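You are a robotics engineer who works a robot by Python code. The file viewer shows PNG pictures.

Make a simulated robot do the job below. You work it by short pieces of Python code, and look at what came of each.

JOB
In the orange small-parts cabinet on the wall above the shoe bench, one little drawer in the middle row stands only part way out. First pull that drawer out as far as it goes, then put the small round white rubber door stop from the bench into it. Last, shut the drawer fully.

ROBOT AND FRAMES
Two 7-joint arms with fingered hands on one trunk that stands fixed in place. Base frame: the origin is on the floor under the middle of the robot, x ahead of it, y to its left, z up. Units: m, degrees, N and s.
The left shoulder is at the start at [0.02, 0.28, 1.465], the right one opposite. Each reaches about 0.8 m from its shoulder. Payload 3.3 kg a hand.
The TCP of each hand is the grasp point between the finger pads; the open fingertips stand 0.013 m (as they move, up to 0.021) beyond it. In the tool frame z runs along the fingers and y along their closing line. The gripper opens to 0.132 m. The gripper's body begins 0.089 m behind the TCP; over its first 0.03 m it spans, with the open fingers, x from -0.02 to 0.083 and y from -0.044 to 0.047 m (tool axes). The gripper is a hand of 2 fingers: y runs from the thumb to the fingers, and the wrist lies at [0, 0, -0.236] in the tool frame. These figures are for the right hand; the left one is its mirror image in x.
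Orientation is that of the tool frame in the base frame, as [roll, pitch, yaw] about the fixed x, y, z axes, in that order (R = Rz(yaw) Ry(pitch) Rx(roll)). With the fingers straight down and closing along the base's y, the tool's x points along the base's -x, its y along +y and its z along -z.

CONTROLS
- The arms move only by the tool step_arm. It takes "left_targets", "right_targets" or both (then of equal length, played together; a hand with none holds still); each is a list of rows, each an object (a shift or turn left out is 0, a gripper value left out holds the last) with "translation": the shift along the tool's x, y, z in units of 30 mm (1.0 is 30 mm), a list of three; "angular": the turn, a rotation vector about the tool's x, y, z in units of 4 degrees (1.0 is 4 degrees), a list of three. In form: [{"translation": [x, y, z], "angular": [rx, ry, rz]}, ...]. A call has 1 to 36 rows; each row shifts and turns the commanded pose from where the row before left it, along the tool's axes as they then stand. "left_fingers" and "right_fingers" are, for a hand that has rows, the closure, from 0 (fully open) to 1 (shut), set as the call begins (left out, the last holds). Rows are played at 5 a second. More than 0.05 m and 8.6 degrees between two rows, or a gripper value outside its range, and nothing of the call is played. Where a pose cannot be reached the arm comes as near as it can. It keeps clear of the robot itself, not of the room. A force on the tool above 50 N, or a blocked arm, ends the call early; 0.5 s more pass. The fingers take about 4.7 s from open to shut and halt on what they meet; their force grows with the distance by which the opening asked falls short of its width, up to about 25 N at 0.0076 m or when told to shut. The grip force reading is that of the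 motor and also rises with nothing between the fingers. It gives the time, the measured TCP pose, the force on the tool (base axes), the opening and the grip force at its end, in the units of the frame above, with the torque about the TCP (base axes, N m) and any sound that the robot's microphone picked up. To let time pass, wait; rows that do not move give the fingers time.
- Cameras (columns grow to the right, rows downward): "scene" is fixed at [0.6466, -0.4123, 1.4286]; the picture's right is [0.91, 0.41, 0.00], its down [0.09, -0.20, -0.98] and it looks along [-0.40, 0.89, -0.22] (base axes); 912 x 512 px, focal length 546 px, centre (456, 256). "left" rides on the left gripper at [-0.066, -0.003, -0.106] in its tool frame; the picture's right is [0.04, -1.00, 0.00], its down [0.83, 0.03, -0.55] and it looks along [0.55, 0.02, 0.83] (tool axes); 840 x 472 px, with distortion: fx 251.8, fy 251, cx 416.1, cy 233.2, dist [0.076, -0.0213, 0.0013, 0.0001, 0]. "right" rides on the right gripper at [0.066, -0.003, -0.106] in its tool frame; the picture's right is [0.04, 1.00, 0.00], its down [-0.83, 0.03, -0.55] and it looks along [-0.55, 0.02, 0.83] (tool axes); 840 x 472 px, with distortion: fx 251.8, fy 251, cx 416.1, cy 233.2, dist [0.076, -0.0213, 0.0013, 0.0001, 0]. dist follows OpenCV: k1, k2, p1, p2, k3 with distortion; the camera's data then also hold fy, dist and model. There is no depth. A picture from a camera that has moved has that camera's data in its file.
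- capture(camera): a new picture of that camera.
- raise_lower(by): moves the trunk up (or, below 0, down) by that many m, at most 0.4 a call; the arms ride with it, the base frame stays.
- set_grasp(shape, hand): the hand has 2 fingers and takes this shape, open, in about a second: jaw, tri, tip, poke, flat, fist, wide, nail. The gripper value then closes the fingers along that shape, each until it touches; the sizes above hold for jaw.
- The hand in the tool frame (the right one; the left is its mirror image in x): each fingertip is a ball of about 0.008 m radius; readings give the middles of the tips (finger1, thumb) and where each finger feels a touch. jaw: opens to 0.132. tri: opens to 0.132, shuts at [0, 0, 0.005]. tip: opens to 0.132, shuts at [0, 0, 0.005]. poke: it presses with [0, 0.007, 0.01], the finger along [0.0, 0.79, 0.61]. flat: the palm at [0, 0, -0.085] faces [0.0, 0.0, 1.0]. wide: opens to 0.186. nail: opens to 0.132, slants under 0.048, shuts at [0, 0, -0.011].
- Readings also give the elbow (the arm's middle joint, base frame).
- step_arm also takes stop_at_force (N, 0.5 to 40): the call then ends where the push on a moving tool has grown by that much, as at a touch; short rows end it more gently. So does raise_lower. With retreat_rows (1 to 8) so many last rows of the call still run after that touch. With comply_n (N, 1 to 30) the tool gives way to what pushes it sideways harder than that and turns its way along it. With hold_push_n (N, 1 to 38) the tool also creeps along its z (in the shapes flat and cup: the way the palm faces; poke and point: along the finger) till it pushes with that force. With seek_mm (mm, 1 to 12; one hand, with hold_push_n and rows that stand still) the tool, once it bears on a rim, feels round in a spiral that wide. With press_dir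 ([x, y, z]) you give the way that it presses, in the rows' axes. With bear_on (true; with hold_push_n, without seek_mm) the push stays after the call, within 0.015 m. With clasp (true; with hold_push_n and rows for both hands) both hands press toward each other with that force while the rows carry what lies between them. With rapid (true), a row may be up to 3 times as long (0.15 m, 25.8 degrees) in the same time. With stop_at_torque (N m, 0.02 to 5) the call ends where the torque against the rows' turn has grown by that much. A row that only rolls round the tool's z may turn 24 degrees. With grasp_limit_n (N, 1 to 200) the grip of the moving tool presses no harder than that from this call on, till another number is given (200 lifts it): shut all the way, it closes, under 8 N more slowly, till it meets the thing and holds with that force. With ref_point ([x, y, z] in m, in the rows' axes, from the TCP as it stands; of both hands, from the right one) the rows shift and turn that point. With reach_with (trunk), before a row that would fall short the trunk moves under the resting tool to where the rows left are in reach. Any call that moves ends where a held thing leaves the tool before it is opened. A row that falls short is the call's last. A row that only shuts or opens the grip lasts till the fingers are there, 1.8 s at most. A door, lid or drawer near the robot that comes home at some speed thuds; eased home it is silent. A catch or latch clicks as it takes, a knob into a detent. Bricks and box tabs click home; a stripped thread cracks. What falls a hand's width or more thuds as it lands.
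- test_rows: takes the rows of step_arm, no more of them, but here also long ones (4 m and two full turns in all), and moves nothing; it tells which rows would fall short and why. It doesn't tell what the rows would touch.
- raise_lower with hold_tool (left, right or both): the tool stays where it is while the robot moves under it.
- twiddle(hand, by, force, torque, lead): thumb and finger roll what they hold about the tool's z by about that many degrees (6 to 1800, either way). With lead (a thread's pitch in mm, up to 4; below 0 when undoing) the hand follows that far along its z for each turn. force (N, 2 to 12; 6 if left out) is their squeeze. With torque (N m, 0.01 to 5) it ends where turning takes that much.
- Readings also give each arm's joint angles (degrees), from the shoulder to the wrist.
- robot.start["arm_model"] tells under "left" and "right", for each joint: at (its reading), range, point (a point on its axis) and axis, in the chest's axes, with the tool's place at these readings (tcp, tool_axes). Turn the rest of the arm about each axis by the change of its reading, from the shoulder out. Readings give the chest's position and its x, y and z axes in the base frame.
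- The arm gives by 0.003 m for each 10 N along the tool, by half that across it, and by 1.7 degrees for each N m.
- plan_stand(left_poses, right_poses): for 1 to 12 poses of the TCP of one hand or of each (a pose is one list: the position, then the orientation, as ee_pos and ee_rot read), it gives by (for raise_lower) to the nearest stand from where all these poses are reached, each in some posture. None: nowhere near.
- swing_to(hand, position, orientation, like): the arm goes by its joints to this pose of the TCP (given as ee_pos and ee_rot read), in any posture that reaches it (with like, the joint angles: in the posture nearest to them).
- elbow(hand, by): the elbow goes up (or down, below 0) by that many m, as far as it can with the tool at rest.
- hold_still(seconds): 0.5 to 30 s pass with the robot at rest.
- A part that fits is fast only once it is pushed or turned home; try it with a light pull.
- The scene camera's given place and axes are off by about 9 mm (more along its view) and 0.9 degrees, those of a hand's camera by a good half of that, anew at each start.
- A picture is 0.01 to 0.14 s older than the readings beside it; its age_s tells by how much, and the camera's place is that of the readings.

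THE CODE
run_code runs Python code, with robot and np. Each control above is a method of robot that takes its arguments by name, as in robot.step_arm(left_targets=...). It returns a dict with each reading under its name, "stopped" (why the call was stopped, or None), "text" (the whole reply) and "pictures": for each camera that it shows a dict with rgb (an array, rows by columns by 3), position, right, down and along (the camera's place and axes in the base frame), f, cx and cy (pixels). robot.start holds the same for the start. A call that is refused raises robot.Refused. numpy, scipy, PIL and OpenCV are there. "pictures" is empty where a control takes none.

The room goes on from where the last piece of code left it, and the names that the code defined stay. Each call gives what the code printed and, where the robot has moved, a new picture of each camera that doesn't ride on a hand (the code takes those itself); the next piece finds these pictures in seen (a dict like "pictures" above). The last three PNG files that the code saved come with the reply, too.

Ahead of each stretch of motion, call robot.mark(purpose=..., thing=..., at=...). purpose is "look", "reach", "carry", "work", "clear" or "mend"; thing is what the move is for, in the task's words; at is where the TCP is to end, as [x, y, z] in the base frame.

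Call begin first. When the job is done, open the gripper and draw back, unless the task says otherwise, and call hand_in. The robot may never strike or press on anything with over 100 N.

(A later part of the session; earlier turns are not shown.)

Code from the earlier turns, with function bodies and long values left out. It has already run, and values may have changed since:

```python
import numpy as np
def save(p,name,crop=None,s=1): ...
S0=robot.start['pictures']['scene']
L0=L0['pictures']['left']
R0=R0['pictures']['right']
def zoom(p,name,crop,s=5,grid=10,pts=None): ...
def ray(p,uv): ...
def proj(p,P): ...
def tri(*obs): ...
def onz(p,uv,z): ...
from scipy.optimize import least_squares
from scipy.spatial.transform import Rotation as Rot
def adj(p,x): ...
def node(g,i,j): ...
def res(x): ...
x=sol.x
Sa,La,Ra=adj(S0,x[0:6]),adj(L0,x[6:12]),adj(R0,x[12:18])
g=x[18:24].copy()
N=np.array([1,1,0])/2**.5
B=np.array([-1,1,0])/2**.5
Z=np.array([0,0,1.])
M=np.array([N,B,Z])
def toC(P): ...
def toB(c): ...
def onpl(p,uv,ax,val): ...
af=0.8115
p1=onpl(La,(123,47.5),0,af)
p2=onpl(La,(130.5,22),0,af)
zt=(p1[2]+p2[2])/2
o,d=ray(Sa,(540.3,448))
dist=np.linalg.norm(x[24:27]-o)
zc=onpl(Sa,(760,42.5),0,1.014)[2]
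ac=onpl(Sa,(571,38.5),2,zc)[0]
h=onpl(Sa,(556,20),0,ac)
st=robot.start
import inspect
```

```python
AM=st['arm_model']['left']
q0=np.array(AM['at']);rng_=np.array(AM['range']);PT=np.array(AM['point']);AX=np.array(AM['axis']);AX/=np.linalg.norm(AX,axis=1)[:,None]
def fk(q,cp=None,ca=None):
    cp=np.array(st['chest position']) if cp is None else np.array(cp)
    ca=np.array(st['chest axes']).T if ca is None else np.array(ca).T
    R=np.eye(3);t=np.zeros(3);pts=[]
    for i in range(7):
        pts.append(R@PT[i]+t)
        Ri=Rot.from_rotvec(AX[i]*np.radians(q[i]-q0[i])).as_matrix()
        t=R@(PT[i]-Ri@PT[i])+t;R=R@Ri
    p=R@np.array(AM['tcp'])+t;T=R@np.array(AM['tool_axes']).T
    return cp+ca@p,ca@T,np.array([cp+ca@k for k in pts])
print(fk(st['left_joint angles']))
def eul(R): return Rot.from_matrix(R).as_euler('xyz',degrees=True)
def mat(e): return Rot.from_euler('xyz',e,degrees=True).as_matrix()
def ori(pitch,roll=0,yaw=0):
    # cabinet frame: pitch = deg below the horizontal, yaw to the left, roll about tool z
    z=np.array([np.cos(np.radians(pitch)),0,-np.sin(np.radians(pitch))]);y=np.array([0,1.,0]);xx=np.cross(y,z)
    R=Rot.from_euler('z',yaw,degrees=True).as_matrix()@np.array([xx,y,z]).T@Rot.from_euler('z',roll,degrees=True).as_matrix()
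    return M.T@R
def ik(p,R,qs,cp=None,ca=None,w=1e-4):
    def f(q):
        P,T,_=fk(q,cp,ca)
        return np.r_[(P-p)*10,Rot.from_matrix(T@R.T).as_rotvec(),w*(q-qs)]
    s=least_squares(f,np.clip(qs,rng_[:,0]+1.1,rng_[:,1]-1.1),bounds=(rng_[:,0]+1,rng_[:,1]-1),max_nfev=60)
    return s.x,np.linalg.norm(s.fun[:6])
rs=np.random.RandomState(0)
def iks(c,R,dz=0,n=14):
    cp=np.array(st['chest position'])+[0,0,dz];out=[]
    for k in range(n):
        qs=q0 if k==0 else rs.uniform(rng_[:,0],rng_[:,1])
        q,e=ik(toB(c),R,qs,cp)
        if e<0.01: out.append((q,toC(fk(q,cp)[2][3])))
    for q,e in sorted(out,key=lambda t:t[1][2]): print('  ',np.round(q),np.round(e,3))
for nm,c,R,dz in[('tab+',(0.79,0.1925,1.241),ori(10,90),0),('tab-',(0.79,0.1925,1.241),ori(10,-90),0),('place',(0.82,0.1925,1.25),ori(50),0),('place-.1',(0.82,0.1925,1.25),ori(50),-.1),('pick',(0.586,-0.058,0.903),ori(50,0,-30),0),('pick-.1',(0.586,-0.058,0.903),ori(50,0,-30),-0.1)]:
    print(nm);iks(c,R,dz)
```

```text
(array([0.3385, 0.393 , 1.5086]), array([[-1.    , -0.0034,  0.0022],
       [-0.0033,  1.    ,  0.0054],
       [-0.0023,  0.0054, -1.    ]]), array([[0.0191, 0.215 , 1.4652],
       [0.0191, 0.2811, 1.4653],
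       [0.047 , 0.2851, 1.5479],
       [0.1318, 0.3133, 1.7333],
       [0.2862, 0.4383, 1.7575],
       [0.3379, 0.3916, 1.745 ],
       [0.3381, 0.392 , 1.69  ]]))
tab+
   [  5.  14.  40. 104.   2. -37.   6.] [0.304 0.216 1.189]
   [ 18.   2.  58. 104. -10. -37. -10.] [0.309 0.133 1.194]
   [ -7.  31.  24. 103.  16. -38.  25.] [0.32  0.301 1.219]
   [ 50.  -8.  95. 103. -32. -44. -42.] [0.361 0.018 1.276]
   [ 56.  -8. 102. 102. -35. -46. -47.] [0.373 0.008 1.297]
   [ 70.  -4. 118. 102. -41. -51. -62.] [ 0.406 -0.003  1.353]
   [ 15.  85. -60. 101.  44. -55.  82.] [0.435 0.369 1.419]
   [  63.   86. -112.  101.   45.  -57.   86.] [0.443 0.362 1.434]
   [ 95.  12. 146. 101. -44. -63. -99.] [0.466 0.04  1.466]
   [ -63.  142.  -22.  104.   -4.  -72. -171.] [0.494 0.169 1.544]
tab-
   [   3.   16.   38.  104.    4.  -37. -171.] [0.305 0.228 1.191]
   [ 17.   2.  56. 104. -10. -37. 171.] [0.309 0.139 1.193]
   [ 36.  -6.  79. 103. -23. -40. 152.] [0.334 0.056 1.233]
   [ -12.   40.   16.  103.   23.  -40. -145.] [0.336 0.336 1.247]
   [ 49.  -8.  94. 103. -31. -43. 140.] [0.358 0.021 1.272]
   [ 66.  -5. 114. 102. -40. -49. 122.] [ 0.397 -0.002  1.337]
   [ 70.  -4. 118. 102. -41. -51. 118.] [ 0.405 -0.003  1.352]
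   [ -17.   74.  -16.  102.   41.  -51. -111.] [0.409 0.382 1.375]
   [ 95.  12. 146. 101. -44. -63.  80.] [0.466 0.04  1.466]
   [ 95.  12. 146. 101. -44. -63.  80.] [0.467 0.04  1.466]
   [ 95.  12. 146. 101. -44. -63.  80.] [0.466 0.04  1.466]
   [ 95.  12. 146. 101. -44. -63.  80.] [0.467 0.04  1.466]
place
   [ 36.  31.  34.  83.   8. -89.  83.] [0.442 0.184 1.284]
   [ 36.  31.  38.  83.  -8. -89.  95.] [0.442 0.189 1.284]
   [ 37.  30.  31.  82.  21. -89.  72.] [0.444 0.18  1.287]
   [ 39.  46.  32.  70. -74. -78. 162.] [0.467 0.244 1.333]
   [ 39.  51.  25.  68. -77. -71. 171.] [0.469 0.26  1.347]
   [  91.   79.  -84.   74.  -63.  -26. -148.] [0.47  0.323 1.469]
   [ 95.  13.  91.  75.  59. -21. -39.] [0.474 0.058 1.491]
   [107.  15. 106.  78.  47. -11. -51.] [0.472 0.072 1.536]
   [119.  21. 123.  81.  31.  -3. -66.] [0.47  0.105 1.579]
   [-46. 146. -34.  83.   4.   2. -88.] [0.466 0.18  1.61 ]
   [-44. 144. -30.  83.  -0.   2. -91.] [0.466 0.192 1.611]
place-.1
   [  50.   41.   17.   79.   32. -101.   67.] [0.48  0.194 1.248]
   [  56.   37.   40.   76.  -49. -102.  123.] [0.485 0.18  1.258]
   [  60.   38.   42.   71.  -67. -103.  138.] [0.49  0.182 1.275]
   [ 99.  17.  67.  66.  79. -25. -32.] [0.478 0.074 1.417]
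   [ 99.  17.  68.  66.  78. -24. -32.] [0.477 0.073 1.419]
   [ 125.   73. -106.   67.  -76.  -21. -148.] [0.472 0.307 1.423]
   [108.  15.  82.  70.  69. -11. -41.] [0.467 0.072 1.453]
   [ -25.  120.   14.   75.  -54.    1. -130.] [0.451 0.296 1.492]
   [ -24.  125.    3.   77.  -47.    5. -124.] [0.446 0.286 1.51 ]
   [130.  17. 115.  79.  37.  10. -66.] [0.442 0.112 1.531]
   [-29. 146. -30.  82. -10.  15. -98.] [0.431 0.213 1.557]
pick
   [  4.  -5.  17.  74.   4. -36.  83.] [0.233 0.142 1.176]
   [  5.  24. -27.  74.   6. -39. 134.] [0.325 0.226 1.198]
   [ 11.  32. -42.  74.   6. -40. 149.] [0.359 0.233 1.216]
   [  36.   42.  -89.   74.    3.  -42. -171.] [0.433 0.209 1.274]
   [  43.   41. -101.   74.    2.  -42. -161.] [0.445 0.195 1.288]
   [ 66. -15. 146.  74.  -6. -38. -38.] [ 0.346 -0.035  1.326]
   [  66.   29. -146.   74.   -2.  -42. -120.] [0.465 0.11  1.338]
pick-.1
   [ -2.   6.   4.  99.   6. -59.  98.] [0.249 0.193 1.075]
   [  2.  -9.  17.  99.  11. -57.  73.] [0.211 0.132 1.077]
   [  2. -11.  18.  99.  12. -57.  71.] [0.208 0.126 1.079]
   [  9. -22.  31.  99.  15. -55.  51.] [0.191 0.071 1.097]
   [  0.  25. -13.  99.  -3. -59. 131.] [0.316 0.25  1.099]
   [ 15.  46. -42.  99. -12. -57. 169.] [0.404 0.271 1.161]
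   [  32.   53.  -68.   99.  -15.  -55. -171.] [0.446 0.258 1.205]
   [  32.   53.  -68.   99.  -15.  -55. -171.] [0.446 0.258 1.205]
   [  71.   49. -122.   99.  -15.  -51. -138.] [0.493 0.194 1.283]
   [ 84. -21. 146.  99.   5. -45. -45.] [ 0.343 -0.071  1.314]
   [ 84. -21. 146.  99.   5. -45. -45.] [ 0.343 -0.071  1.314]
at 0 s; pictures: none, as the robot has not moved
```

```python
from scipy.spatial.transform import Slerp
cur=dict(st)
def pose(r=None):
    r=cur if r is None else r
    return np.array(r['left_ee_pos']),mat(r['left_ee_rot'])
def rows_from(poses,start=None):
    p,R=pose() if start is None else start;rows=[]
    for P,T in poses:
        rows.append({'translation':(R.T@(P-p)/0.03).tolist(),'angular':(np.degrees(Rot.from_matrix(R.T@T).as_rotvec())/4).tolist()})
        p,R=P,T
    return rows
def line(A,Bp,step=0.03,ang=6,n=None,ease=False):
    (p,R),(P,T)=A,Bp
    if n is None:
        n=max(1,int(np.ceil(max(np.linalg.norm(P-p)/step,np.degrees(Rot.from_matrix(R.T@T).magnitude())/ang)*(1.5 if ease else 1))))
    sl=Slerp([0,1],Rot.from_matrix([R,T]));ts=np.arange(1,n+1)/n
    if ease: ts=ts*ts*(3-2*ts)
    return[(p+(P-p)*t,sl(t).as_matrix()) for t in ts]
pre=(toB((0.73,0.1925,1.246)),ori(5,90))
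print(eul(pre[1]),M@pre[1])
qe,e=ik(*pre,np.array([5,14,40,104,2,-37,6.]));print(qe,e)
for t in np.linspace(0,1,11):
    P,T,J=fk(q0+(qe-q0)*t);print(round(t,1),toC(P),toC(P+T@[-0.083,0,-0.1]),toC(J[5]),toC(J[3]))
r=robot.test_rows(left_targets=rows_from(line(pose(),pre)));print(r)
```

```text
[ 95.   0. 135.] [[ 0.      0.0872  0.9962]
 [ 1.      0.     -0.    ]
 [-0.      0.9962 -0.0872]]
[ -4.6167   4.7891  40.9073 116.0259   4.2981 -31.0769   4.7655] 8.035451511844863e-06
0.0 [0.5172 0.0387 1.5083] [ 0.5757 -0.02    1.6084] [0.5161 0.038  1.7447] [0.3149 0.1283 1.7332]
0.1 [0.5485 0.0546 1.4032] [0.64   0.0178 1.4879] [0.5844 0.0375 1.6363] [0.3667 0.0827 1.6916]
0.2 [0.571  0.1107 1.3052] [0.6733 0.0955 1.3839] [0.6211 0.0658 1.5318] [0.4078 0.0469 1.6332]
0.3 [0.5826 0.2043 1.2348] [0.6802 0.1959 1.3201] [0.631  0.1132 1.4475] [0.4357 0.0234 1.5628]
0.4 [0.5884 0.3164 1.2123] [0.6737 0.2922 1.3073] [0.6233 0.1663 1.3916] [0.4485 0.0138 1.4855]
0.5 [0.6004 0.4155 1.2431] [0.6686 0.357  1.3371] [0.6075 0.2117 1.3628] [0.4457 0.0186 1.4071]
0.6 [0.6297 0.4689 1.3094] [0.6739 0.3722 1.3841] [0.5909 0.2396 1.352 ] [0.4276 0.0376 1.333 ]
0.7 [0.677  0.4583 1.374 ] [0.6878 0.336  1.4165] [0.5758 0.2464 1.3463] [0.3955 0.0695 1.2686]
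0.8 [0.7275 0.3886 1.3962] [0.6974 0.2628 1.4083] [0.5591 0.2351 1.3333] [0.3516 0.112  1.2185]
0.9 [0.7545 0.2873 1.3519] [0.6838 0.1782 1.3505] [0.5344 0.2137 1.3064] [0.2989 0.1623 1.1866]
1.0 [0.73   0.1925 1.246 ] [0.6304 0.1095 1.2547] [0.4945 0.1925 1.2666] [0.2412 0.2168 1.1757]
{'stopped': None, 'text': "left hand would fall short: row 3, 6 (row 3: the arm would meet the robot's body; short by 0.011 m and 3.0 degrees; another posture of the arm reaches the last pose; with reach_with the robot looks for a place from which the rows are in reach)\nleft fingertips at the last pose, as now bent (base frame): [[0.386, 0.659, 1.321], [0.377, 0.65, 1.173]]", 'left hand would fall short': "row 3, 6 (row 3: the arm would meet the robot's body; short by 0.011 m and 3.0 degrees; another posture of the arm reaches the last pose; with reach_with the robot looks for a place from which the rows are in reach)", 'left fingertips at the last pose, as now bent (base frame)': [[0.386, 0.659, 1.321], [0.377, 0.65, 1.173]], 'pictures': {}}
at 0 s; pictures: scene
```

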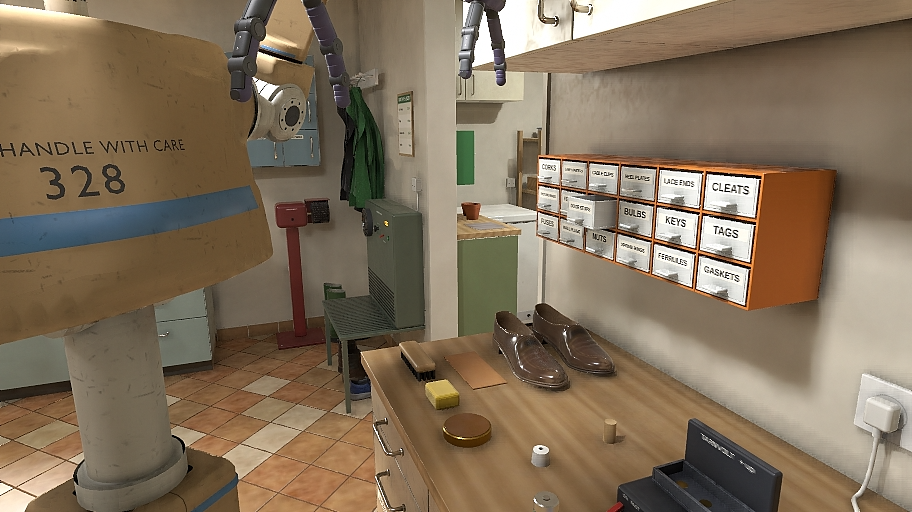

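```python
def wpath(A,Bp,n,bulge,t0=0,t1=1):
    (p,R),(P,T)=A,Bp
    w0=p-R[:,2]*0.236;w1=P-T[:,2]*0.236
    sl=Slerp([0,1],Rot.from_matrix([R,T]));out=[]
    for t in np.arange(1,n+1)/n:
        s=np.clip((t-t0)/(t1-t0),0,1);Q=sl(s).as_matrix()
        out.append((w0+(w1-w0)*t+toB(bulge)*np.sin(np.pi*t)+Q[:,2]*0.236,Q))
    return out
def sim(ps,q=None,every=2):
    q=np.array(cur['left_joint angles']) if q is None else q
    for i,(P,T) in enumerate(ps):
        q,e=ik(P,T,q,cur['chest position'],cur['chest axes'])
        if i%every==0 or i==len(ps)-1:
            J=fk(q,cur['chest position'],cur['chest axes'])[2]
            print(i+1,np.round(toC(P),3),np.round(q),round(e,3),'el',np.round(toC(J[3]),2),'wr',np.round(toC(J[5]),2))
    return q
def test(ps):
    r=robot.test_rows(left_targets=rows_from(ps));return r['text'].split('\n')[0]
for bul,t0,t1 in[((0,0,0),0,1),((0,0.05,0),0,1),((0.02,0.05,0),0.2,1),((0,0.1,0),0,1)]:
    ps=wpath(pose(),pre,20,bul,t0,t1);print(bul,t0,t1,test(ps));sim(ps,every=3)
```

```text
(0, 0, 0) 0 1 every row is in reach
1 [0.537 0.051 1.483] [155.  -8. 121.  83.  78.  65. -68.] 0.0 el [0.3  0.08 1.72] wr [0.52 0.04 1.72]
4 [0.583 0.091 1.422] [ 140.  -21.  102.  104.   64.   40. -103.] 0.0 el [0.29 0.   1.68] wr [0.52 0.07 1.65]
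7 [0.627 0.124 1.372] [ 134.  -22.  105.  118.   47.   17. -121.] 0.0 el [ 0.3  -0.02  1.66] wr [0.51 0.09 1.58]
10 [0.666 0.151 1.332] [ 124.  -20.  106.  125.   40.  -10. -128.] 0.0 el [ 0.33 -0.03  1.62] wr [0.51 0.11 1.5 ]
13 [0.697 0.171 1.301] [ 112.  -16.  110.  128.   31.  -36. -126.] 0.0 el [ 0.37 -0.04  1.56] wr [0.5  0.14 1.43]
16 [0.719 0.184 1.276] [ 93. -15. 117. 126.  -3. -56. -94.] 0.0 el [ 0.38 -0.06  1.47] wr [0.5  0.16 1.36]
19 [0.729 0.191 1.253] [ 71.  -9. 127. 116. -63. -52. -43.] 0.0 el [ 0.39 -0.02  1.35] wr [0.5  0.18 1.29]
20 [0.73  0.192 1.246] [ 65.  -7. 128. 112. -71. -46. -37.] 0.0 el [ 0.39 -0.    1.32] wr [0.49 0.19 1.27]
(0, 0.05, 0) 0 1 every row is in reach
1 [0.537 0.059 1.483] [155.  -8. 119.  84.  78.  65. -70.] 0.0 el [0.3  0.08 1.72] wr [0.52 0.05 1.72]
4 [0.583 0.12  1.422] [ 141.  -19.   98.  107.   64.   39. -109.] 0.0 el [0.3  0.01 1.68] wr [0.52 0.1  1.65]
7 [0.627 0.169 1.372] [ 131.  -17.   94.  120.   54.   14. -129.] 0.0 el [ 0.33 -0.01  1.65] wr [0.51 0.14 1.58]
10 [0.666 0.201 1.332] [ 122.  -12.   97.  127.   49.  -14. -138.] 0.0 el [ 0.37 -0.01  1.61] wr [0.51 0.16 1.5 ]
13 [0.697 0.215 1.301] [ 110.   -7.  103.  128.   43.  -41. -138.] 0.0 el [ 0.4  -0.02  1.56] wr [0.5  0.18 1.43]
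16 [0.719 0.214 1.276] [  96.   -8.  118.  126.   -0.  -62. -103.] 0.0 el [ 0.41 -0.03  1.48] wr [0.5  0.19 1.36]
19 [0.729 0.199 1.253] [ 78.  -1. 138. 115. -73. -56. -46.] 0.0 el [ 0.42 -0.    1.38] wr [0.5  0.19 1.29]
20 [0.73  0.192 1.246] [ 72.  -1. 139. 111. -81. -51. -41.] 0.0 el [0.41 0.   1.36] wr [0.49 0.19 1.27]
(0.02, 0.05, 0) 0.2 1 every row is in reach
1 [0.524 0.052 1.482] [157.  -4. 125.  83.  81.  69. -62.] 0.0 el [0.31 0.1  1.73] wr [0.52 0.05 1.72]
4 [0.528 0.097 1.411] [146. -11. 106. 102.  73.  53. -91.] 0.0 el [0.31 0.04 1.7 ] wr [0.53 0.1  1.65]
7 [0.593 0.158 1.349] [ 132.  -13.   97.  115.   59.   26. -119.] 0.0 el [0.34 0.01 1.66] wr [0.53 0.14 1.58]
10 [0.651 0.199 1.305] [ 122.   -8.   99.  121.   51.   -2. -132.] 0.0 el [ 0.38 -0.    1.62] wr [0.53 0.16 1.5 ]
13 [0.695 0.218 1.277] [ 110.   -5.  104.  124.   44.  -32. -135.] 0.0 el [ 0.41 -0.01  1.56] wr [0.52 0.18 1.43]
16 [0.723 0.218 1.26 ] [  96.   -7.  115.  123.   14.  -57. -112.] 0.0 el [ 0.41 -0.03  1.49] wr [0.51 0.19 1.36]
19 [0.732 0.201 1.249] [ 80.  -0. 139. 115. -71. -57. -51.] 0.0 el [ 0.43 -0.    1.39] wr [0.5  0.19 1.29]
20 [0.73  0.192 1.246] [ 73.   0. 140. 111. -82. -51. -42.] 0.0 el [0.42 0.01 1.36] wr [0.49 0.19 1.27]
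(0, 0.1, 0) 0 1 every row is in reach
1 [0.537 0.067 1.483] [155.  -8. 118.  86.  78.  65. -72.] 0.0 el [0.3  0.08 1.72] wr [0.52 0.06 1.72]
4 [0.583 0.15  1.422] [ 141.  -16.   94.  109.   63.   38. -115.] 0.0 el [0.31 0.02 1.69] wr [0.52 0.13 1.65]
7 [0.627 0.213 1.372] [ 132.  -10.   91.  121.   55.   12. -137.] 0.0 el [0.35 0.01 1.66] wr [0.51 0.18 1.58]
10 [0.666 0.251 1.332] [ 125.   -2.   95.  126.   51.  -16. -149.] 0.0 el [0.4  0.03 1.63] wr [0.51 0.21 1.5 ]
13 [0.697 0.26  1.301] [ 116.    5.  103.  127.   48.  -43. -153.] 0.0 el [0.43 0.04 1.58] wr [0.5  0.23 1.43]
16 [0.719 0.243 1.276] [ 110.    7.  124.  125.   11.  -66. -132.] 0.0 el [0.45 0.03 1.55] wr [0.5  0.22 1.36]
19 [0.729 0.207 1.253] [ 117.   31.  146.  119.   11.  -85. -171.] 0.044 el [0.49 0.14 1.55] wr [0.5  0.21 1.29]
20 [0.73  0.192 1.246] [ 110.   29.  146.  116.   15.  -90. -171.] 0.081 el [0.49 0.12 1.53] wr [0.5  0.21 1.27]
at 0 s; pictures: scene
```

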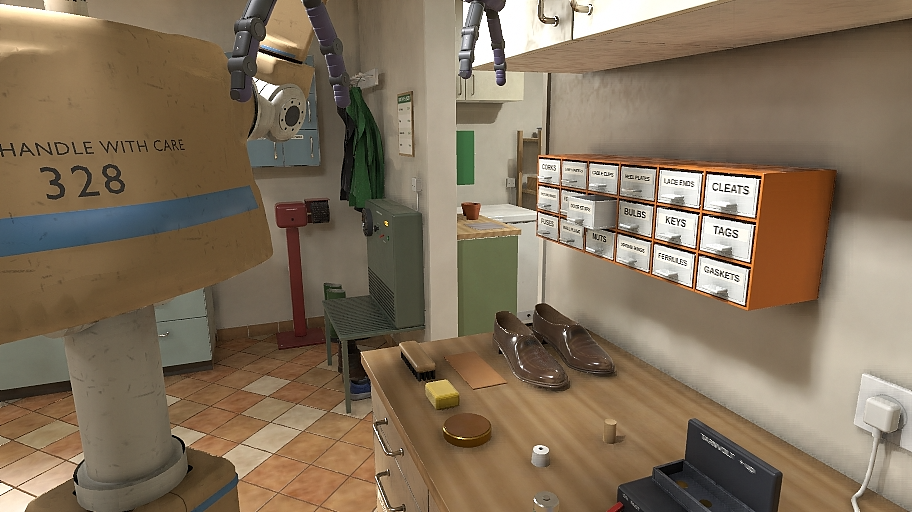

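```python
pre=(toB((0.735,0.1925,1.241)),ori(0,90))
for bul in[(0,0,0),(0,0.03,0)]:
  for pit,yw in[(50,0),(50,-25),(45,-25)]:
    ps=wpath(pose(),pre,14,bul,0.05,1)
    ps+=[(toB((0.795,0.1925,1.241)),ori(0,90)),(toB((0.735,0.1925,1.241)),ori(0,90)),(toB((0.695,0.1925,1.241)),ori(0,90))]
    ps+=wpath(ps[-1],(toB((0.55,-0.04,0.96)),ori(pit,0,yw)),5,(0,0,0))
    ps+=[(toB((0.586,-0.058,0.905)),ori(pit,0,yw)),(toB((0.586,-0.058,0.98)),ori(pit,0,yw)),(toB((0.68,0.15,1.3)),ori(pit,0,0)),(toB((0.77,0.1925,1.32)),ori(pit,0,0)),(toB((0.82,0.1925,1.25)),ori(pit,0,0)),(toB((0.74,0.1925,1.32)),ori(pit,0,0)),(toB((0.70,0.1925,1.265)),ori(20,0,0)),(toB((0.85,0.1925,1.265)),ori(20,0,0))]
    print(bul,pit,yw,len(ps),test(ps))
```

```text
(0, 0, 0) 50 0 30 left hand would fall short: row 19, 20, 21, 22, 23, 24, 25 (row 19: the arm would meet the robot's body; short by 0.023 m and 6.0 degrees; another posture of the arm reaches the last pose; with reach_with the robot looks for a place from which the rows are in reach)
(0, 0, 0) 50 -25 30 left hand would fall short: row 20, 21, 22, 23, 24, 25 (row 20: the arm would meet the robot's body; short by 0.057 m and 12.0 degrees; another posture of the arm reaches the last pose; with reach_with the robot looks for a place from which the rows are in reach)
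(0, 0, 0) 45 -25 30 left hand would fall short: row 20, 21, 22, 23, 24, 25 (row 20: the arm would meet the robot's body; short by 0.063 m and 14.0 degrees; another posture of the arm reaches the last pose; with reach_with the robot looks for a place from which the rows are in reach)
(0, 0.03, 0) 50 0 30 left hand would fall short: row 19, 20, 21, 22, 23, 24, 25 (row 19: the arm would meet the robot's body; short by 0.023 m and 6.0 degrees; another posture of the arm reaches the last pose; with reach_with the robot looks for a place from which the rows are in reach)
(0, 0.03, 0) 50 -25 30 left hand would fall short: row 20, 21, 22, 23, 24, 25 (row 20: the arm would meet the robot's body; short by 0.057 m and 12.0 degrees; another posture of the arm reaches the last pose; with reach_with the robot looks for a place from which the rows are in reach)
(0, 0.03, 0) 45 -25 30 left hand would fall short: row 20, 21, 22, 23, 24, 25 (row 20: the arm would meet the robot's body; short by 0.063 m and 14.0 degrees; another posture of the arm reaches the last pose; with reach_with the robot looks for a place from which the rows are in reach)
at 0 s; pictures: scene
```

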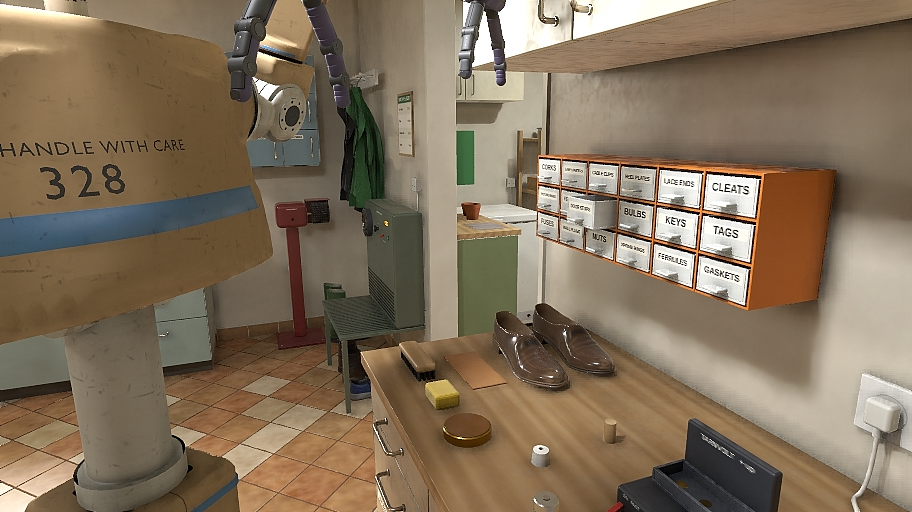

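```python
def swsim(qa,qb,show=True):
    cp,ca=cur['chest position'],cur['chest axes']
    Pa=fk(qa,cp,ca)[0];Pb=fk(qb,cp,ca)[0];dev=0;L=0;last=Pa
    for t in np.linspace(0,1,11):
        P,T,J=fk(qa+(qb-qa)*t,cp,ca);u=(Pb-Pa)/np.linalg.norm(Pb-Pa)
        s=np.clip((P-Pa)@u,0,np.linalg.norm(Pb-Pa));dev=max(dev,np.linalg.norm(P-Pa-u*s));L+=np.linalg.norm(P-last);last=P
        if show: print(round(t,1),np.round(toC(P),3),'cam',np.round(toC(P+T@[-0.083,0,-0.1]),2),'wr',np.round(toC(J[5]),2),'el',np.round(toC(J[3]),2))
    return round(dev,3),round(L,3),round(np.linalg.norm(Pb-Pa),3)
def follow(ps,q=None):
    q=np.array(cur['left_joint angles']) if q is None else q;out=[]
    for P,T in ps:
        q,e=ik(P,T,q,cur['chest position'],cur['chest axes']);out.append(q)
    return out
ps=wpath(pose(),pre,20,(0,0,0));qs=follow(ps)
qe,e=ik(*pre,np.array([5,14,40,104,2,-37,6.]))
for k in(3,6,9,12): print(k,np.round(qs[k]),swsim(qs[k],qe,False))
swsim(qs[6],qe)
qr=follow([(toB((0.70,0.1925,1.241)),ori(0,90))],qs[-1])[0]
qp,e=ik(toB((0.55,-0.04,0.96)),ori(50,0,-25),np.array([4,8,0,85,4,-40,100.]));print(qr,qp)
print(swsim(qr,qp))
```

```text
3 [ 140.  -21.  101.  105.   63.   39. -103.] (np.float64(0.235), np.float64(0.647), np.float64(0.251))
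6 [ 133.  -22.  105.  118.   45.   14. -121.] (np.float64(0.237), np.float64(0.604), np.float64(0.174))
9 [ 122.  -19.  107.  125.   37.  -14. -126.] (np.float64(0.227), np.float64(0.55), np.float64(0.112))
12 [ 107.  -16.  111.  127.   25.  -40. -118.] (np.float64(0.198), np.float64(0.464), np.float64(0.065))
0.0 [0.634 0.126 1.367] cam [0.62 0.04 1.46] wr [0.51 0.09 1.57] el [ 0.3  -0.02  1.65]
0.1 [0.647 0.198 1.336] cam [0.66 0.1  1.42] wr [0.53 0.11 1.52] el [ 0.34 -0.04  1.6 ]
0.2 [0.653 0.268 1.326] cam [0.68 0.16 1.4 ] wr [0.55 0.13 1.49] el [ 0.37 -0.05  1.54]
0.3 [0.657 0.327 1.336] cam [0.69 0.22 1.4 ] wr [0.55 0.15 1.45] el [ 0.39 -0.05  1.48]
0.4 [0.665 0.366 1.361] cam [0.69 0.25 1.41] wr [0.55 0.17 1.43] el [ 0.39 -0.04  1.41]
0.5 [0.68  0.381 1.39 ] cam [0.7  0.26 1.42] wr [0.56 0.18 1.4 ] el [ 0.39 -0.02  1.35]
0.6 [0.701 0.37  1.412] cam [0.7  0.24 1.42] wr [0.55 0.19 1.38] el [0.37 0.02 1.29]
0.7 [0.725 0.336 1.414] cam [0.7  0.21 1.41] wr [0.55 0.19 1.36] el [0.35 0.06 1.24]
0.8 [0.746 0.288 1.388] cam [0.69 0.17 1.37] wr [0.54 0.19 1.32] el [0.31 0.11 1.2 ]
0.9 [0.752 0.236 1.329] cam [0.67 0.13 1.31] wr [0.52 0.19 1.28] el [0.28 0.16 1.18]
1.0 [0.735 0.193 1.241] cam [0.63 0.11 1.24] wr [0.5  0.19 1.24] el [0.24 0.21 1.18]
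[ 56.1999 -10.1802 128.102  113.7069 -77.9188 -34.7967 -25.948 ] [ -7.566    4.8698  -3.8918  96.5765  19.0683 -50.3899  97.0073]
0.0 [0.7   0.192 1.241] cam [0.6  0.11 1.24] wr [0.46 0.19 1.24] el [0.36 0.   1.29]
0.1 [0.725 0.207 1.259] cam [0.62 0.13 1.27] wr [0.49 0.21 1.26] el [0.35 0.02 1.27]
0.2 [0.747 0.203 1.274] cam [0.64 0.13 1.3 ] wr [0.51 0.22 1.28] el [0.35 0.04 1.25]
0.3 [0.766 0.183 1.28 ] cam [0.66 0.12 1.32] wr [0.53 0.21 1.29] el [0.34 0.06 1.23]
0.4 [0.778 0.15  1.274] cam [0.67 0.1  1.33] wr [0.55 0.19 1.3 ] el [0.33 0.08 1.22]
0.5 [0.78  0.107 1.252] cam [0.68 0.07 1.33] wr [0.55 0.16 1.29] el [0.31 0.1  1.2 ]
0.6 [0.768 0.061 1.215] cam [0.68 0.04 1.31] wr [0.55 0.13 1.28] el [0.3  0.12 1.19]
0.7 [0.741 0.017 1.162] cam [0.67 0.   1.27] wr [0.54 0.09 1.26] el [0.28 0.14 1.18]
0.8 [ 0.695 -0.017  1.098] cam [ 0.65 -0.02  1.22] wr [0.51 0.06 1.22] el [0.26 0.16 1.18]
0.9 [ 0.631 -0.038  1.029] cam [ 0.61 -0.04  1.16] wr [0.47 0.04 1.18] el [0.24 0.19 1.17]
1.0 [ 0.55 -0.04  0.96] cam [ 0.55 -0.04  1.09] wr [0.41 0.02 1.14] el [0.22 0.21 1.17]
(np.float64(0.134), np.float64(0.596), np.float64(0.394))
at 0 s; pictures: none, as the robot has not moved
```

```python
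import time,re
def tail(ps,pit,yw,roll=90,bul2=(0,0,0)):
    ps=list(ps)
    ps+=[(toB((0.795,0.1925,1.241)),ori(0,roll)),(toB((0.695,0.1925,1.241)),ori(0,roll))]
    Rg=ori(pit,0,yw);G=toB((0.586,-0.058,0.905))
    ps+=wpath(ps[-1],(G-Rg[:,2]*0.08,Rg),8,bul2)
    ps+=[(G,Rg),(G+[0,0,0.07],Rg),(toB((0.68,0.13,1.28)),ori(pit,0,-10)),(toB((0.77,0.1925,1.32)),ori(pit,0,0)),(toB((0.82,0.1925,1.25)),ori(pit,0,0)),(toB((0.74,0.1925,1.32)),ori(pit,0,0)),(toB((0.70,0.1925,1.265)),ori(20,0,0)),(toB((0.85,0.1925,1.265)),ori(20,0,0))]
    return ps
t=time.time()
for bul,t0,t1 in[((0,0,0),0,1),((0,0,0),0.3,1),((0,0,-0.08),0.2,1),((0,0,0),0.6,1)]:
  for pit,yw,b2 in[(50,-45,(0,0,0)),(50,-45,(0,0.04,-0.05)),(50,-60,(0.02,0.02,-0.04))]:
    ps=tail(wpath(pose(),pre,16,bul,t0,t1),pit,yw,90,b2)
    print(bul,t0,pit,yw,b2,len(ps),test(ps)[:150],round(time.time()-t))
```

```text
(0, 0, 0) 0 50 -45 (0, 0, 0) 34 left hand would fall short: row 4, 33 (row 4: the arm would meet the robot's body; short by 0.023 m and 4.0 degrees; another posture of the arm reache 1
(0, 0, 0) 0 50 -45 (0, 0.04, -0.05) 34 left hand would fall short: row 4, 25, 33 (row 4: the arm would meet the robot's body; short by 0.023 m and 4.0 degrees; another posture of the arm re 3
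(0, 0, 0) 0 50 -60 (0.02, 0.02, -0.04) 34 left hand would fall short: row 4, 25, 33 (row 4: the arm would meet the robot's body; short by 0.023 m and 4.0 degrees; another posture of the arm re 5
(0, 0, 0) 0.3 50 -45 (0, 0, 0) 34 left hand would fall short: row 33 (row 33: the arm can't take that pose from this posture; short by 0.006 m and 2.0 degrees; another posture of the a 7
(0, 0, 0) 0.3 50 -45 (0, 0.04, -0.05) 34 left hand would fall short: row 26, 33 (row 26: the arm would meet the robot's body; short by 0.059 m and 12.0 degrees; another posture of the arm rea 8
(0, 0, 0) 0.3 50 -60 (0.02, 0.02, -0.04) 34 left hand would fall short: row 25, 33 (row 25: the arm would meet the robot's body; short by 0.042 m and 10.0 degrees; another posture of the arm rea 10
(0, 0, -0.08) 0.2 50 -45 (0, 0, 0) 34 left hand would fall short: row 33 (row 33: the arm can't take that pose from this posture; short by 0.006 m and 3.0 degrees; another posture of the a 11
(0, 0, -0.08) 0.2 50 -45 (0, 0.04, -0.05) 34 left hand would fall short: row 25, 33 (row 25: the arm would meet the robot's body; short by 0.018 m and 4.0 degrees; another posture of the arm reac 12
(0, 0, -0.08) 0.2 50 -60 (0.02, 0.02, -0.04) 34 left hand would fall short: row 25, 33 (row 25: the arm would meet the robot's body; short by 0.033 m and 8.0 degrees; another posture of the arm reac 14
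(0, 0, 0) 0.6 50 -45 (0, 0, 0) 34 left hand would fall short: row 33 (row 33: the arm can't take that pose from this posture; short by 0.005 m and 2.0 degrees; another posture of the a 16
(0, 0, 0) 0.6 50 -45 (0, 0.04, -0.05) 34 left hand would fall short: row 25, 33 (row 25: the arm would meet the robot's body; short by 0.018 m and 4.0 degrees; another posture of the arm reac 18
(0, 0, 0) 0.6 50 -60 (0.02, 0.02, -0.04) 34 left hand would fall short: row 25, 33 (row 25: the arm would meet the robot's body; short by 0.041 m and 10.0 degrees; another posture of the arm rea 20
at 0 s; pictures: scene
```

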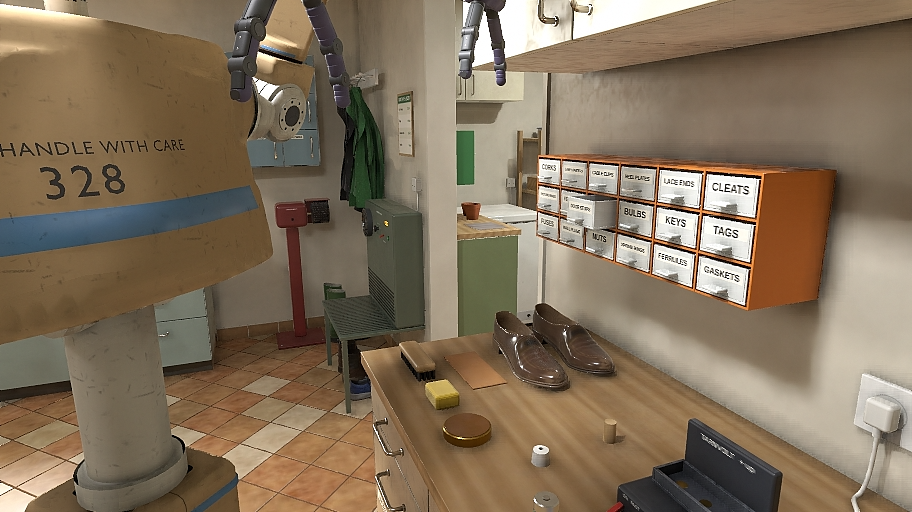

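```python
ps=wpath(pose(),pre,24,(0,0.01,0),0.2,1)
tt=test(ps);print(tt)
def go(ps,**kw):
    global cur
    r=robot.step_arm(left_targets=rows_from(ps),**kw);cur=r;rep(r);return r
def rep(r):
    print('stopped',r['stopped'],'t',r['time_s'])
    p,R=pose(r);print('C',toC(p),'z',M@R[:,2],'y',M@R[:,1])
    print('F',toC(r['left_contact_force']),'w',r['left_width'],'g',r['left_grip_force'],'tips',r['left_fingertips'])
    print('q',r['left_joint angles'],'el',toC(r['left_elbow']),'chest',r['chest position'])
    print({k:v for k,v in r.items() if k not in st and k!='pictures'},list(r['pictures']))
if tt.startswith('every'):
    robot.mark(purpose='reach',thing='tab of the part-open drawer',at=toB((0.795,0.1925,1.241)).tolist())
    r=go(ps,left_fingers=0.7)
    L1=robot.capture(camera='left')['pictures']['left'];save(L1,'L1.png',None,1.5)
```

```text
every row is in reach
stopped None t 6.0
C [0.7326 0.1934 1.2427] z [ 1.     -0.0035 -0.0017] y [ 0.0017 -0.0018  1.    ]
F [-0.0707  0.0707 -0.4   ] w 0.0381 g 0.0 tips [[-0.0005, 0.0279, 0.0053], [0.0, -0.0285, 0.0052]]
q [57.4, -7.9, 124.1, 108.6, -71.5, -37.3, -31.8] el [0.3671 0.0037 1.2957] chest [0.003, 0.0035, 1.4642]
{"left joints allow a turn about the tool's z of": [150.0, -210.0]} []
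at 6 s; pictures: scene, L1.png
```

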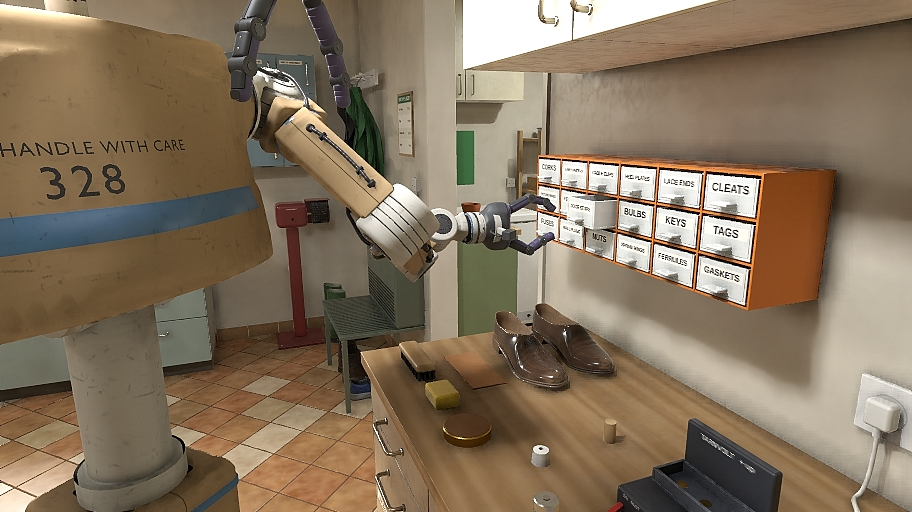

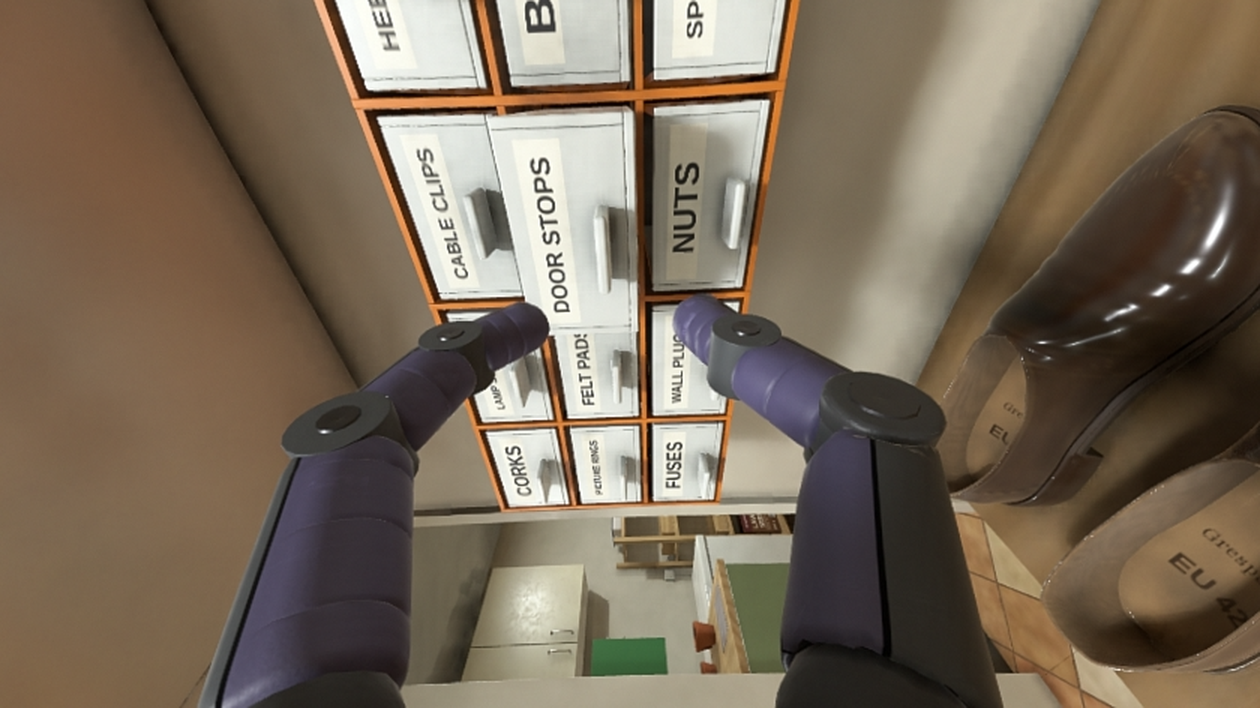

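```python
S1=seen['scene'];r1=dict(cur)
p,R=pose();tips=[p+R@np.array(t) for t in cur['left_fingertips']]
zoom(L1,'a.png',(220,40,540,350),4,20,[proj(L1,node(g,i,j)) for i in range(4) for j in range(4)]+[proj(L1,t) for t in tips])
zoom(L1,'b.png',(320,60,500,250),6,10,[proj(L1,t) for t in tips])
zoom(S1,'c.png',(500,180,600,270),10,10,[proj(Sa,t) for t in tips])
print([proj(L1,t) for t in tips],[proj(Sa,t) for t in tips])
```

```text
[array([364.4296, 223.7873]), array([475.3853, 221.037 ])] [array([548.1129, 206.7315]), array([547.1105, 234.3687])]
at 6 s; pictures: a.png, b.png, c.png
```

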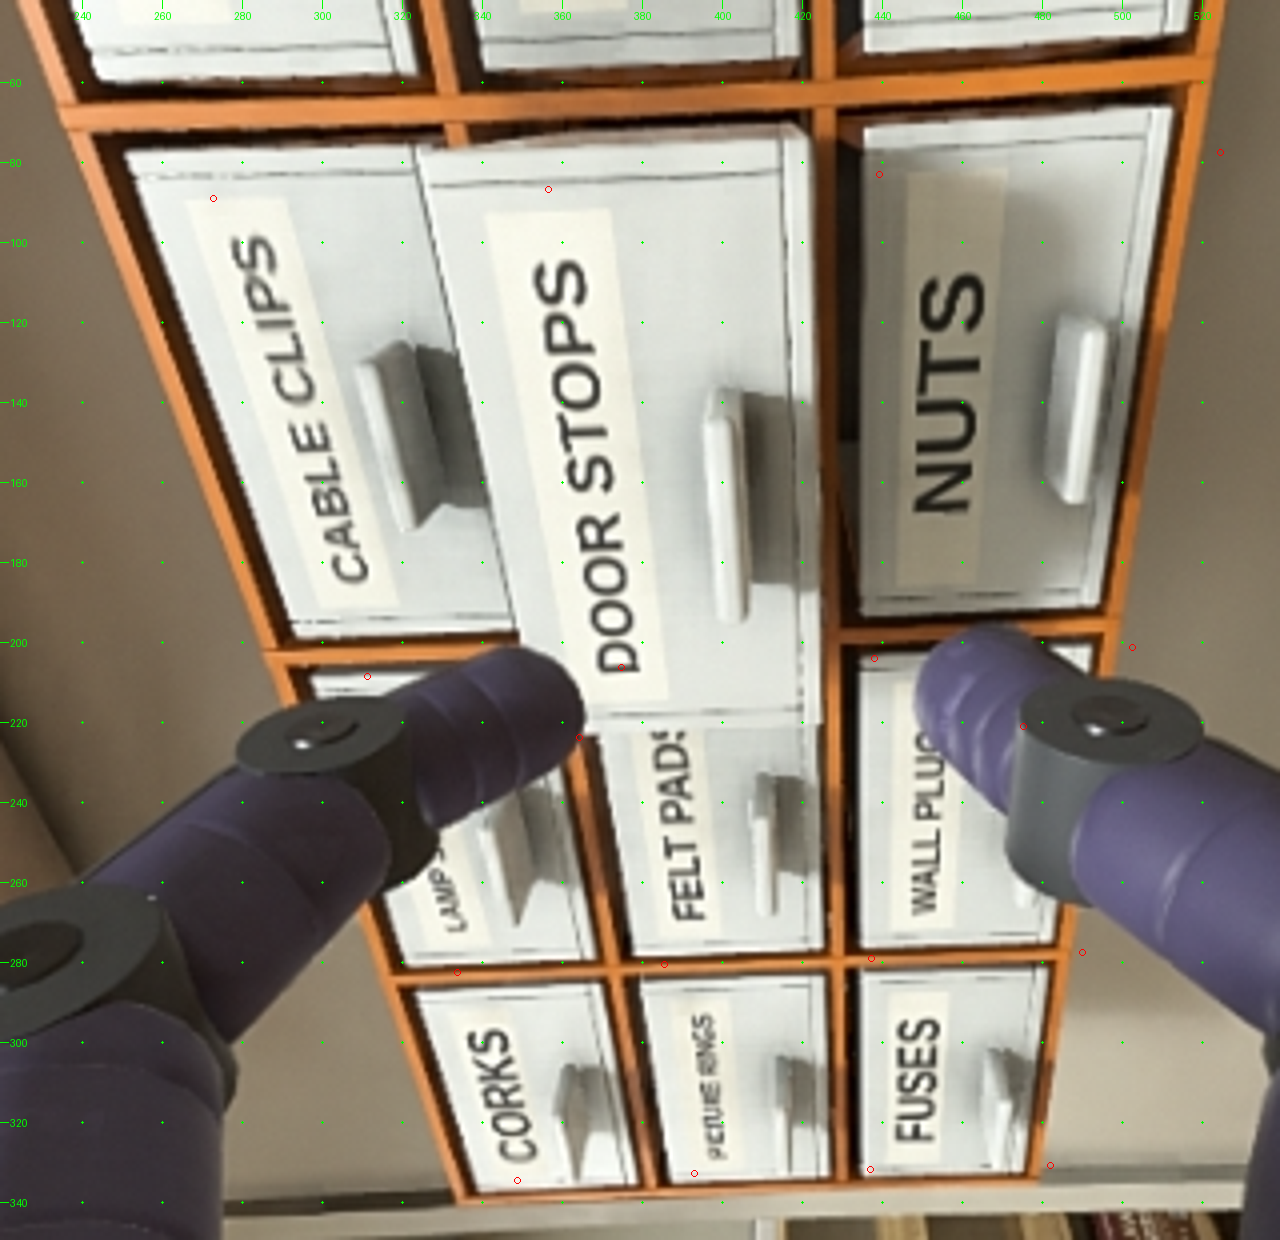

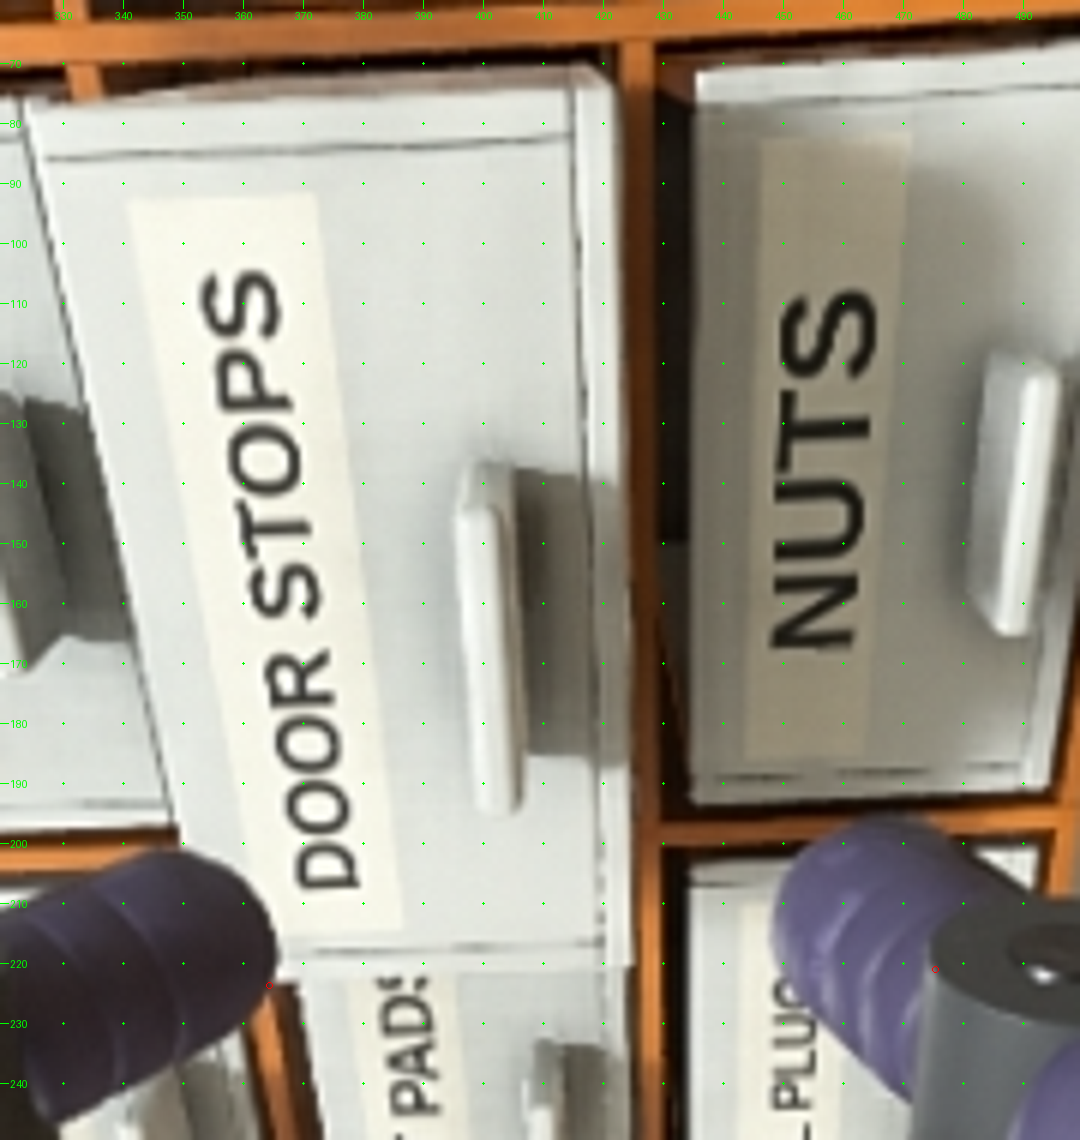

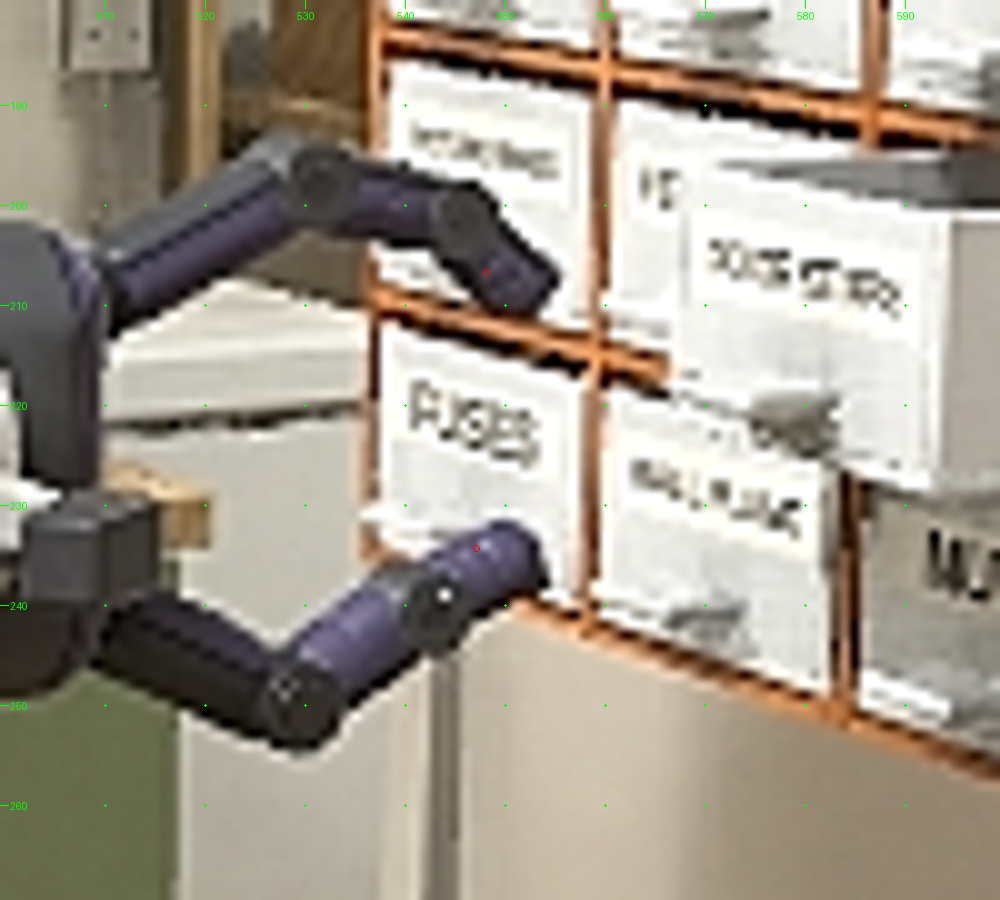

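```python
gL1={(3,0):(237,68.8),(3,1):(332.3,67),(3,2):(425.5,62.8),(3,3):(519.8,57),(2,0):(288,203.8),(2,2):(427.8,198.5),(2,3):(497,195.3),(1,0):(317,284.3),(1,1):(372.8,282),(1,2):(428.8,280),(1,3):(485.3,277.8),(0,0):(335.3,339.5),(0,1):(382.3,337.8),(0,2):(429.8,336),(0,3):(477.8,334.3)}
def adjT(p,x,R): return adj(p,np.r_[R@x[:3],R@x[3:6]])
RL0=mat(st['left_ee_rot']);RL1=mat(r1['left_ee_rot']);RR0=mat(st['right_ee_rot'])
def tipsof(r,h='left'): return [np.array(r[h+'_ee_pos'])+mat(r[h+'_ee_rot'])@np.array(t) for t in r[h+'_fingertips']]
print([proj(L0,t) for t in tipsof(st)],[proj(R0,t) for t in tipsof(st,'right')],[proj(Sa,t) for t in tipsof(st)],[proj(Sa,t) for t in tipsof(st,'right')])
print(RL1.T@(L1['position']-r1['left_ee_pos']),RL0.T@(L0['position']-st['left_ee_pos']))
zoom(L0,'a.png',(200,170,620,280),3,20,[proj(L0,t) for t in tipsof(st)])
zoom(R0,'b.png',(200,170,620,280),3,20,[proj(R0,t) for t in tipsof(st,'right')])
zoom(S0,'c.png',(220,50,520,120),4,20,[proj(Sa,t) for t in tipsof(st)+tipsof(st,'right')])
```

```text
[array([272.6051, 226.7742]), array([569.0325, 214.5253])] [array([563.4022, 229.846 ]), array([263.5744, 217.8315])] [array([496.8019,  79.7446]), array([461.6561,  72.4316])] [array([338.8036,  97.7047]), array([237.4101,  88.8161])]
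[-0.0668 -0.0011 -0.1048] [-0.0663 -0.0015 -0.1058]
at 6 s; pictures: a.png, b.png, c.png
```

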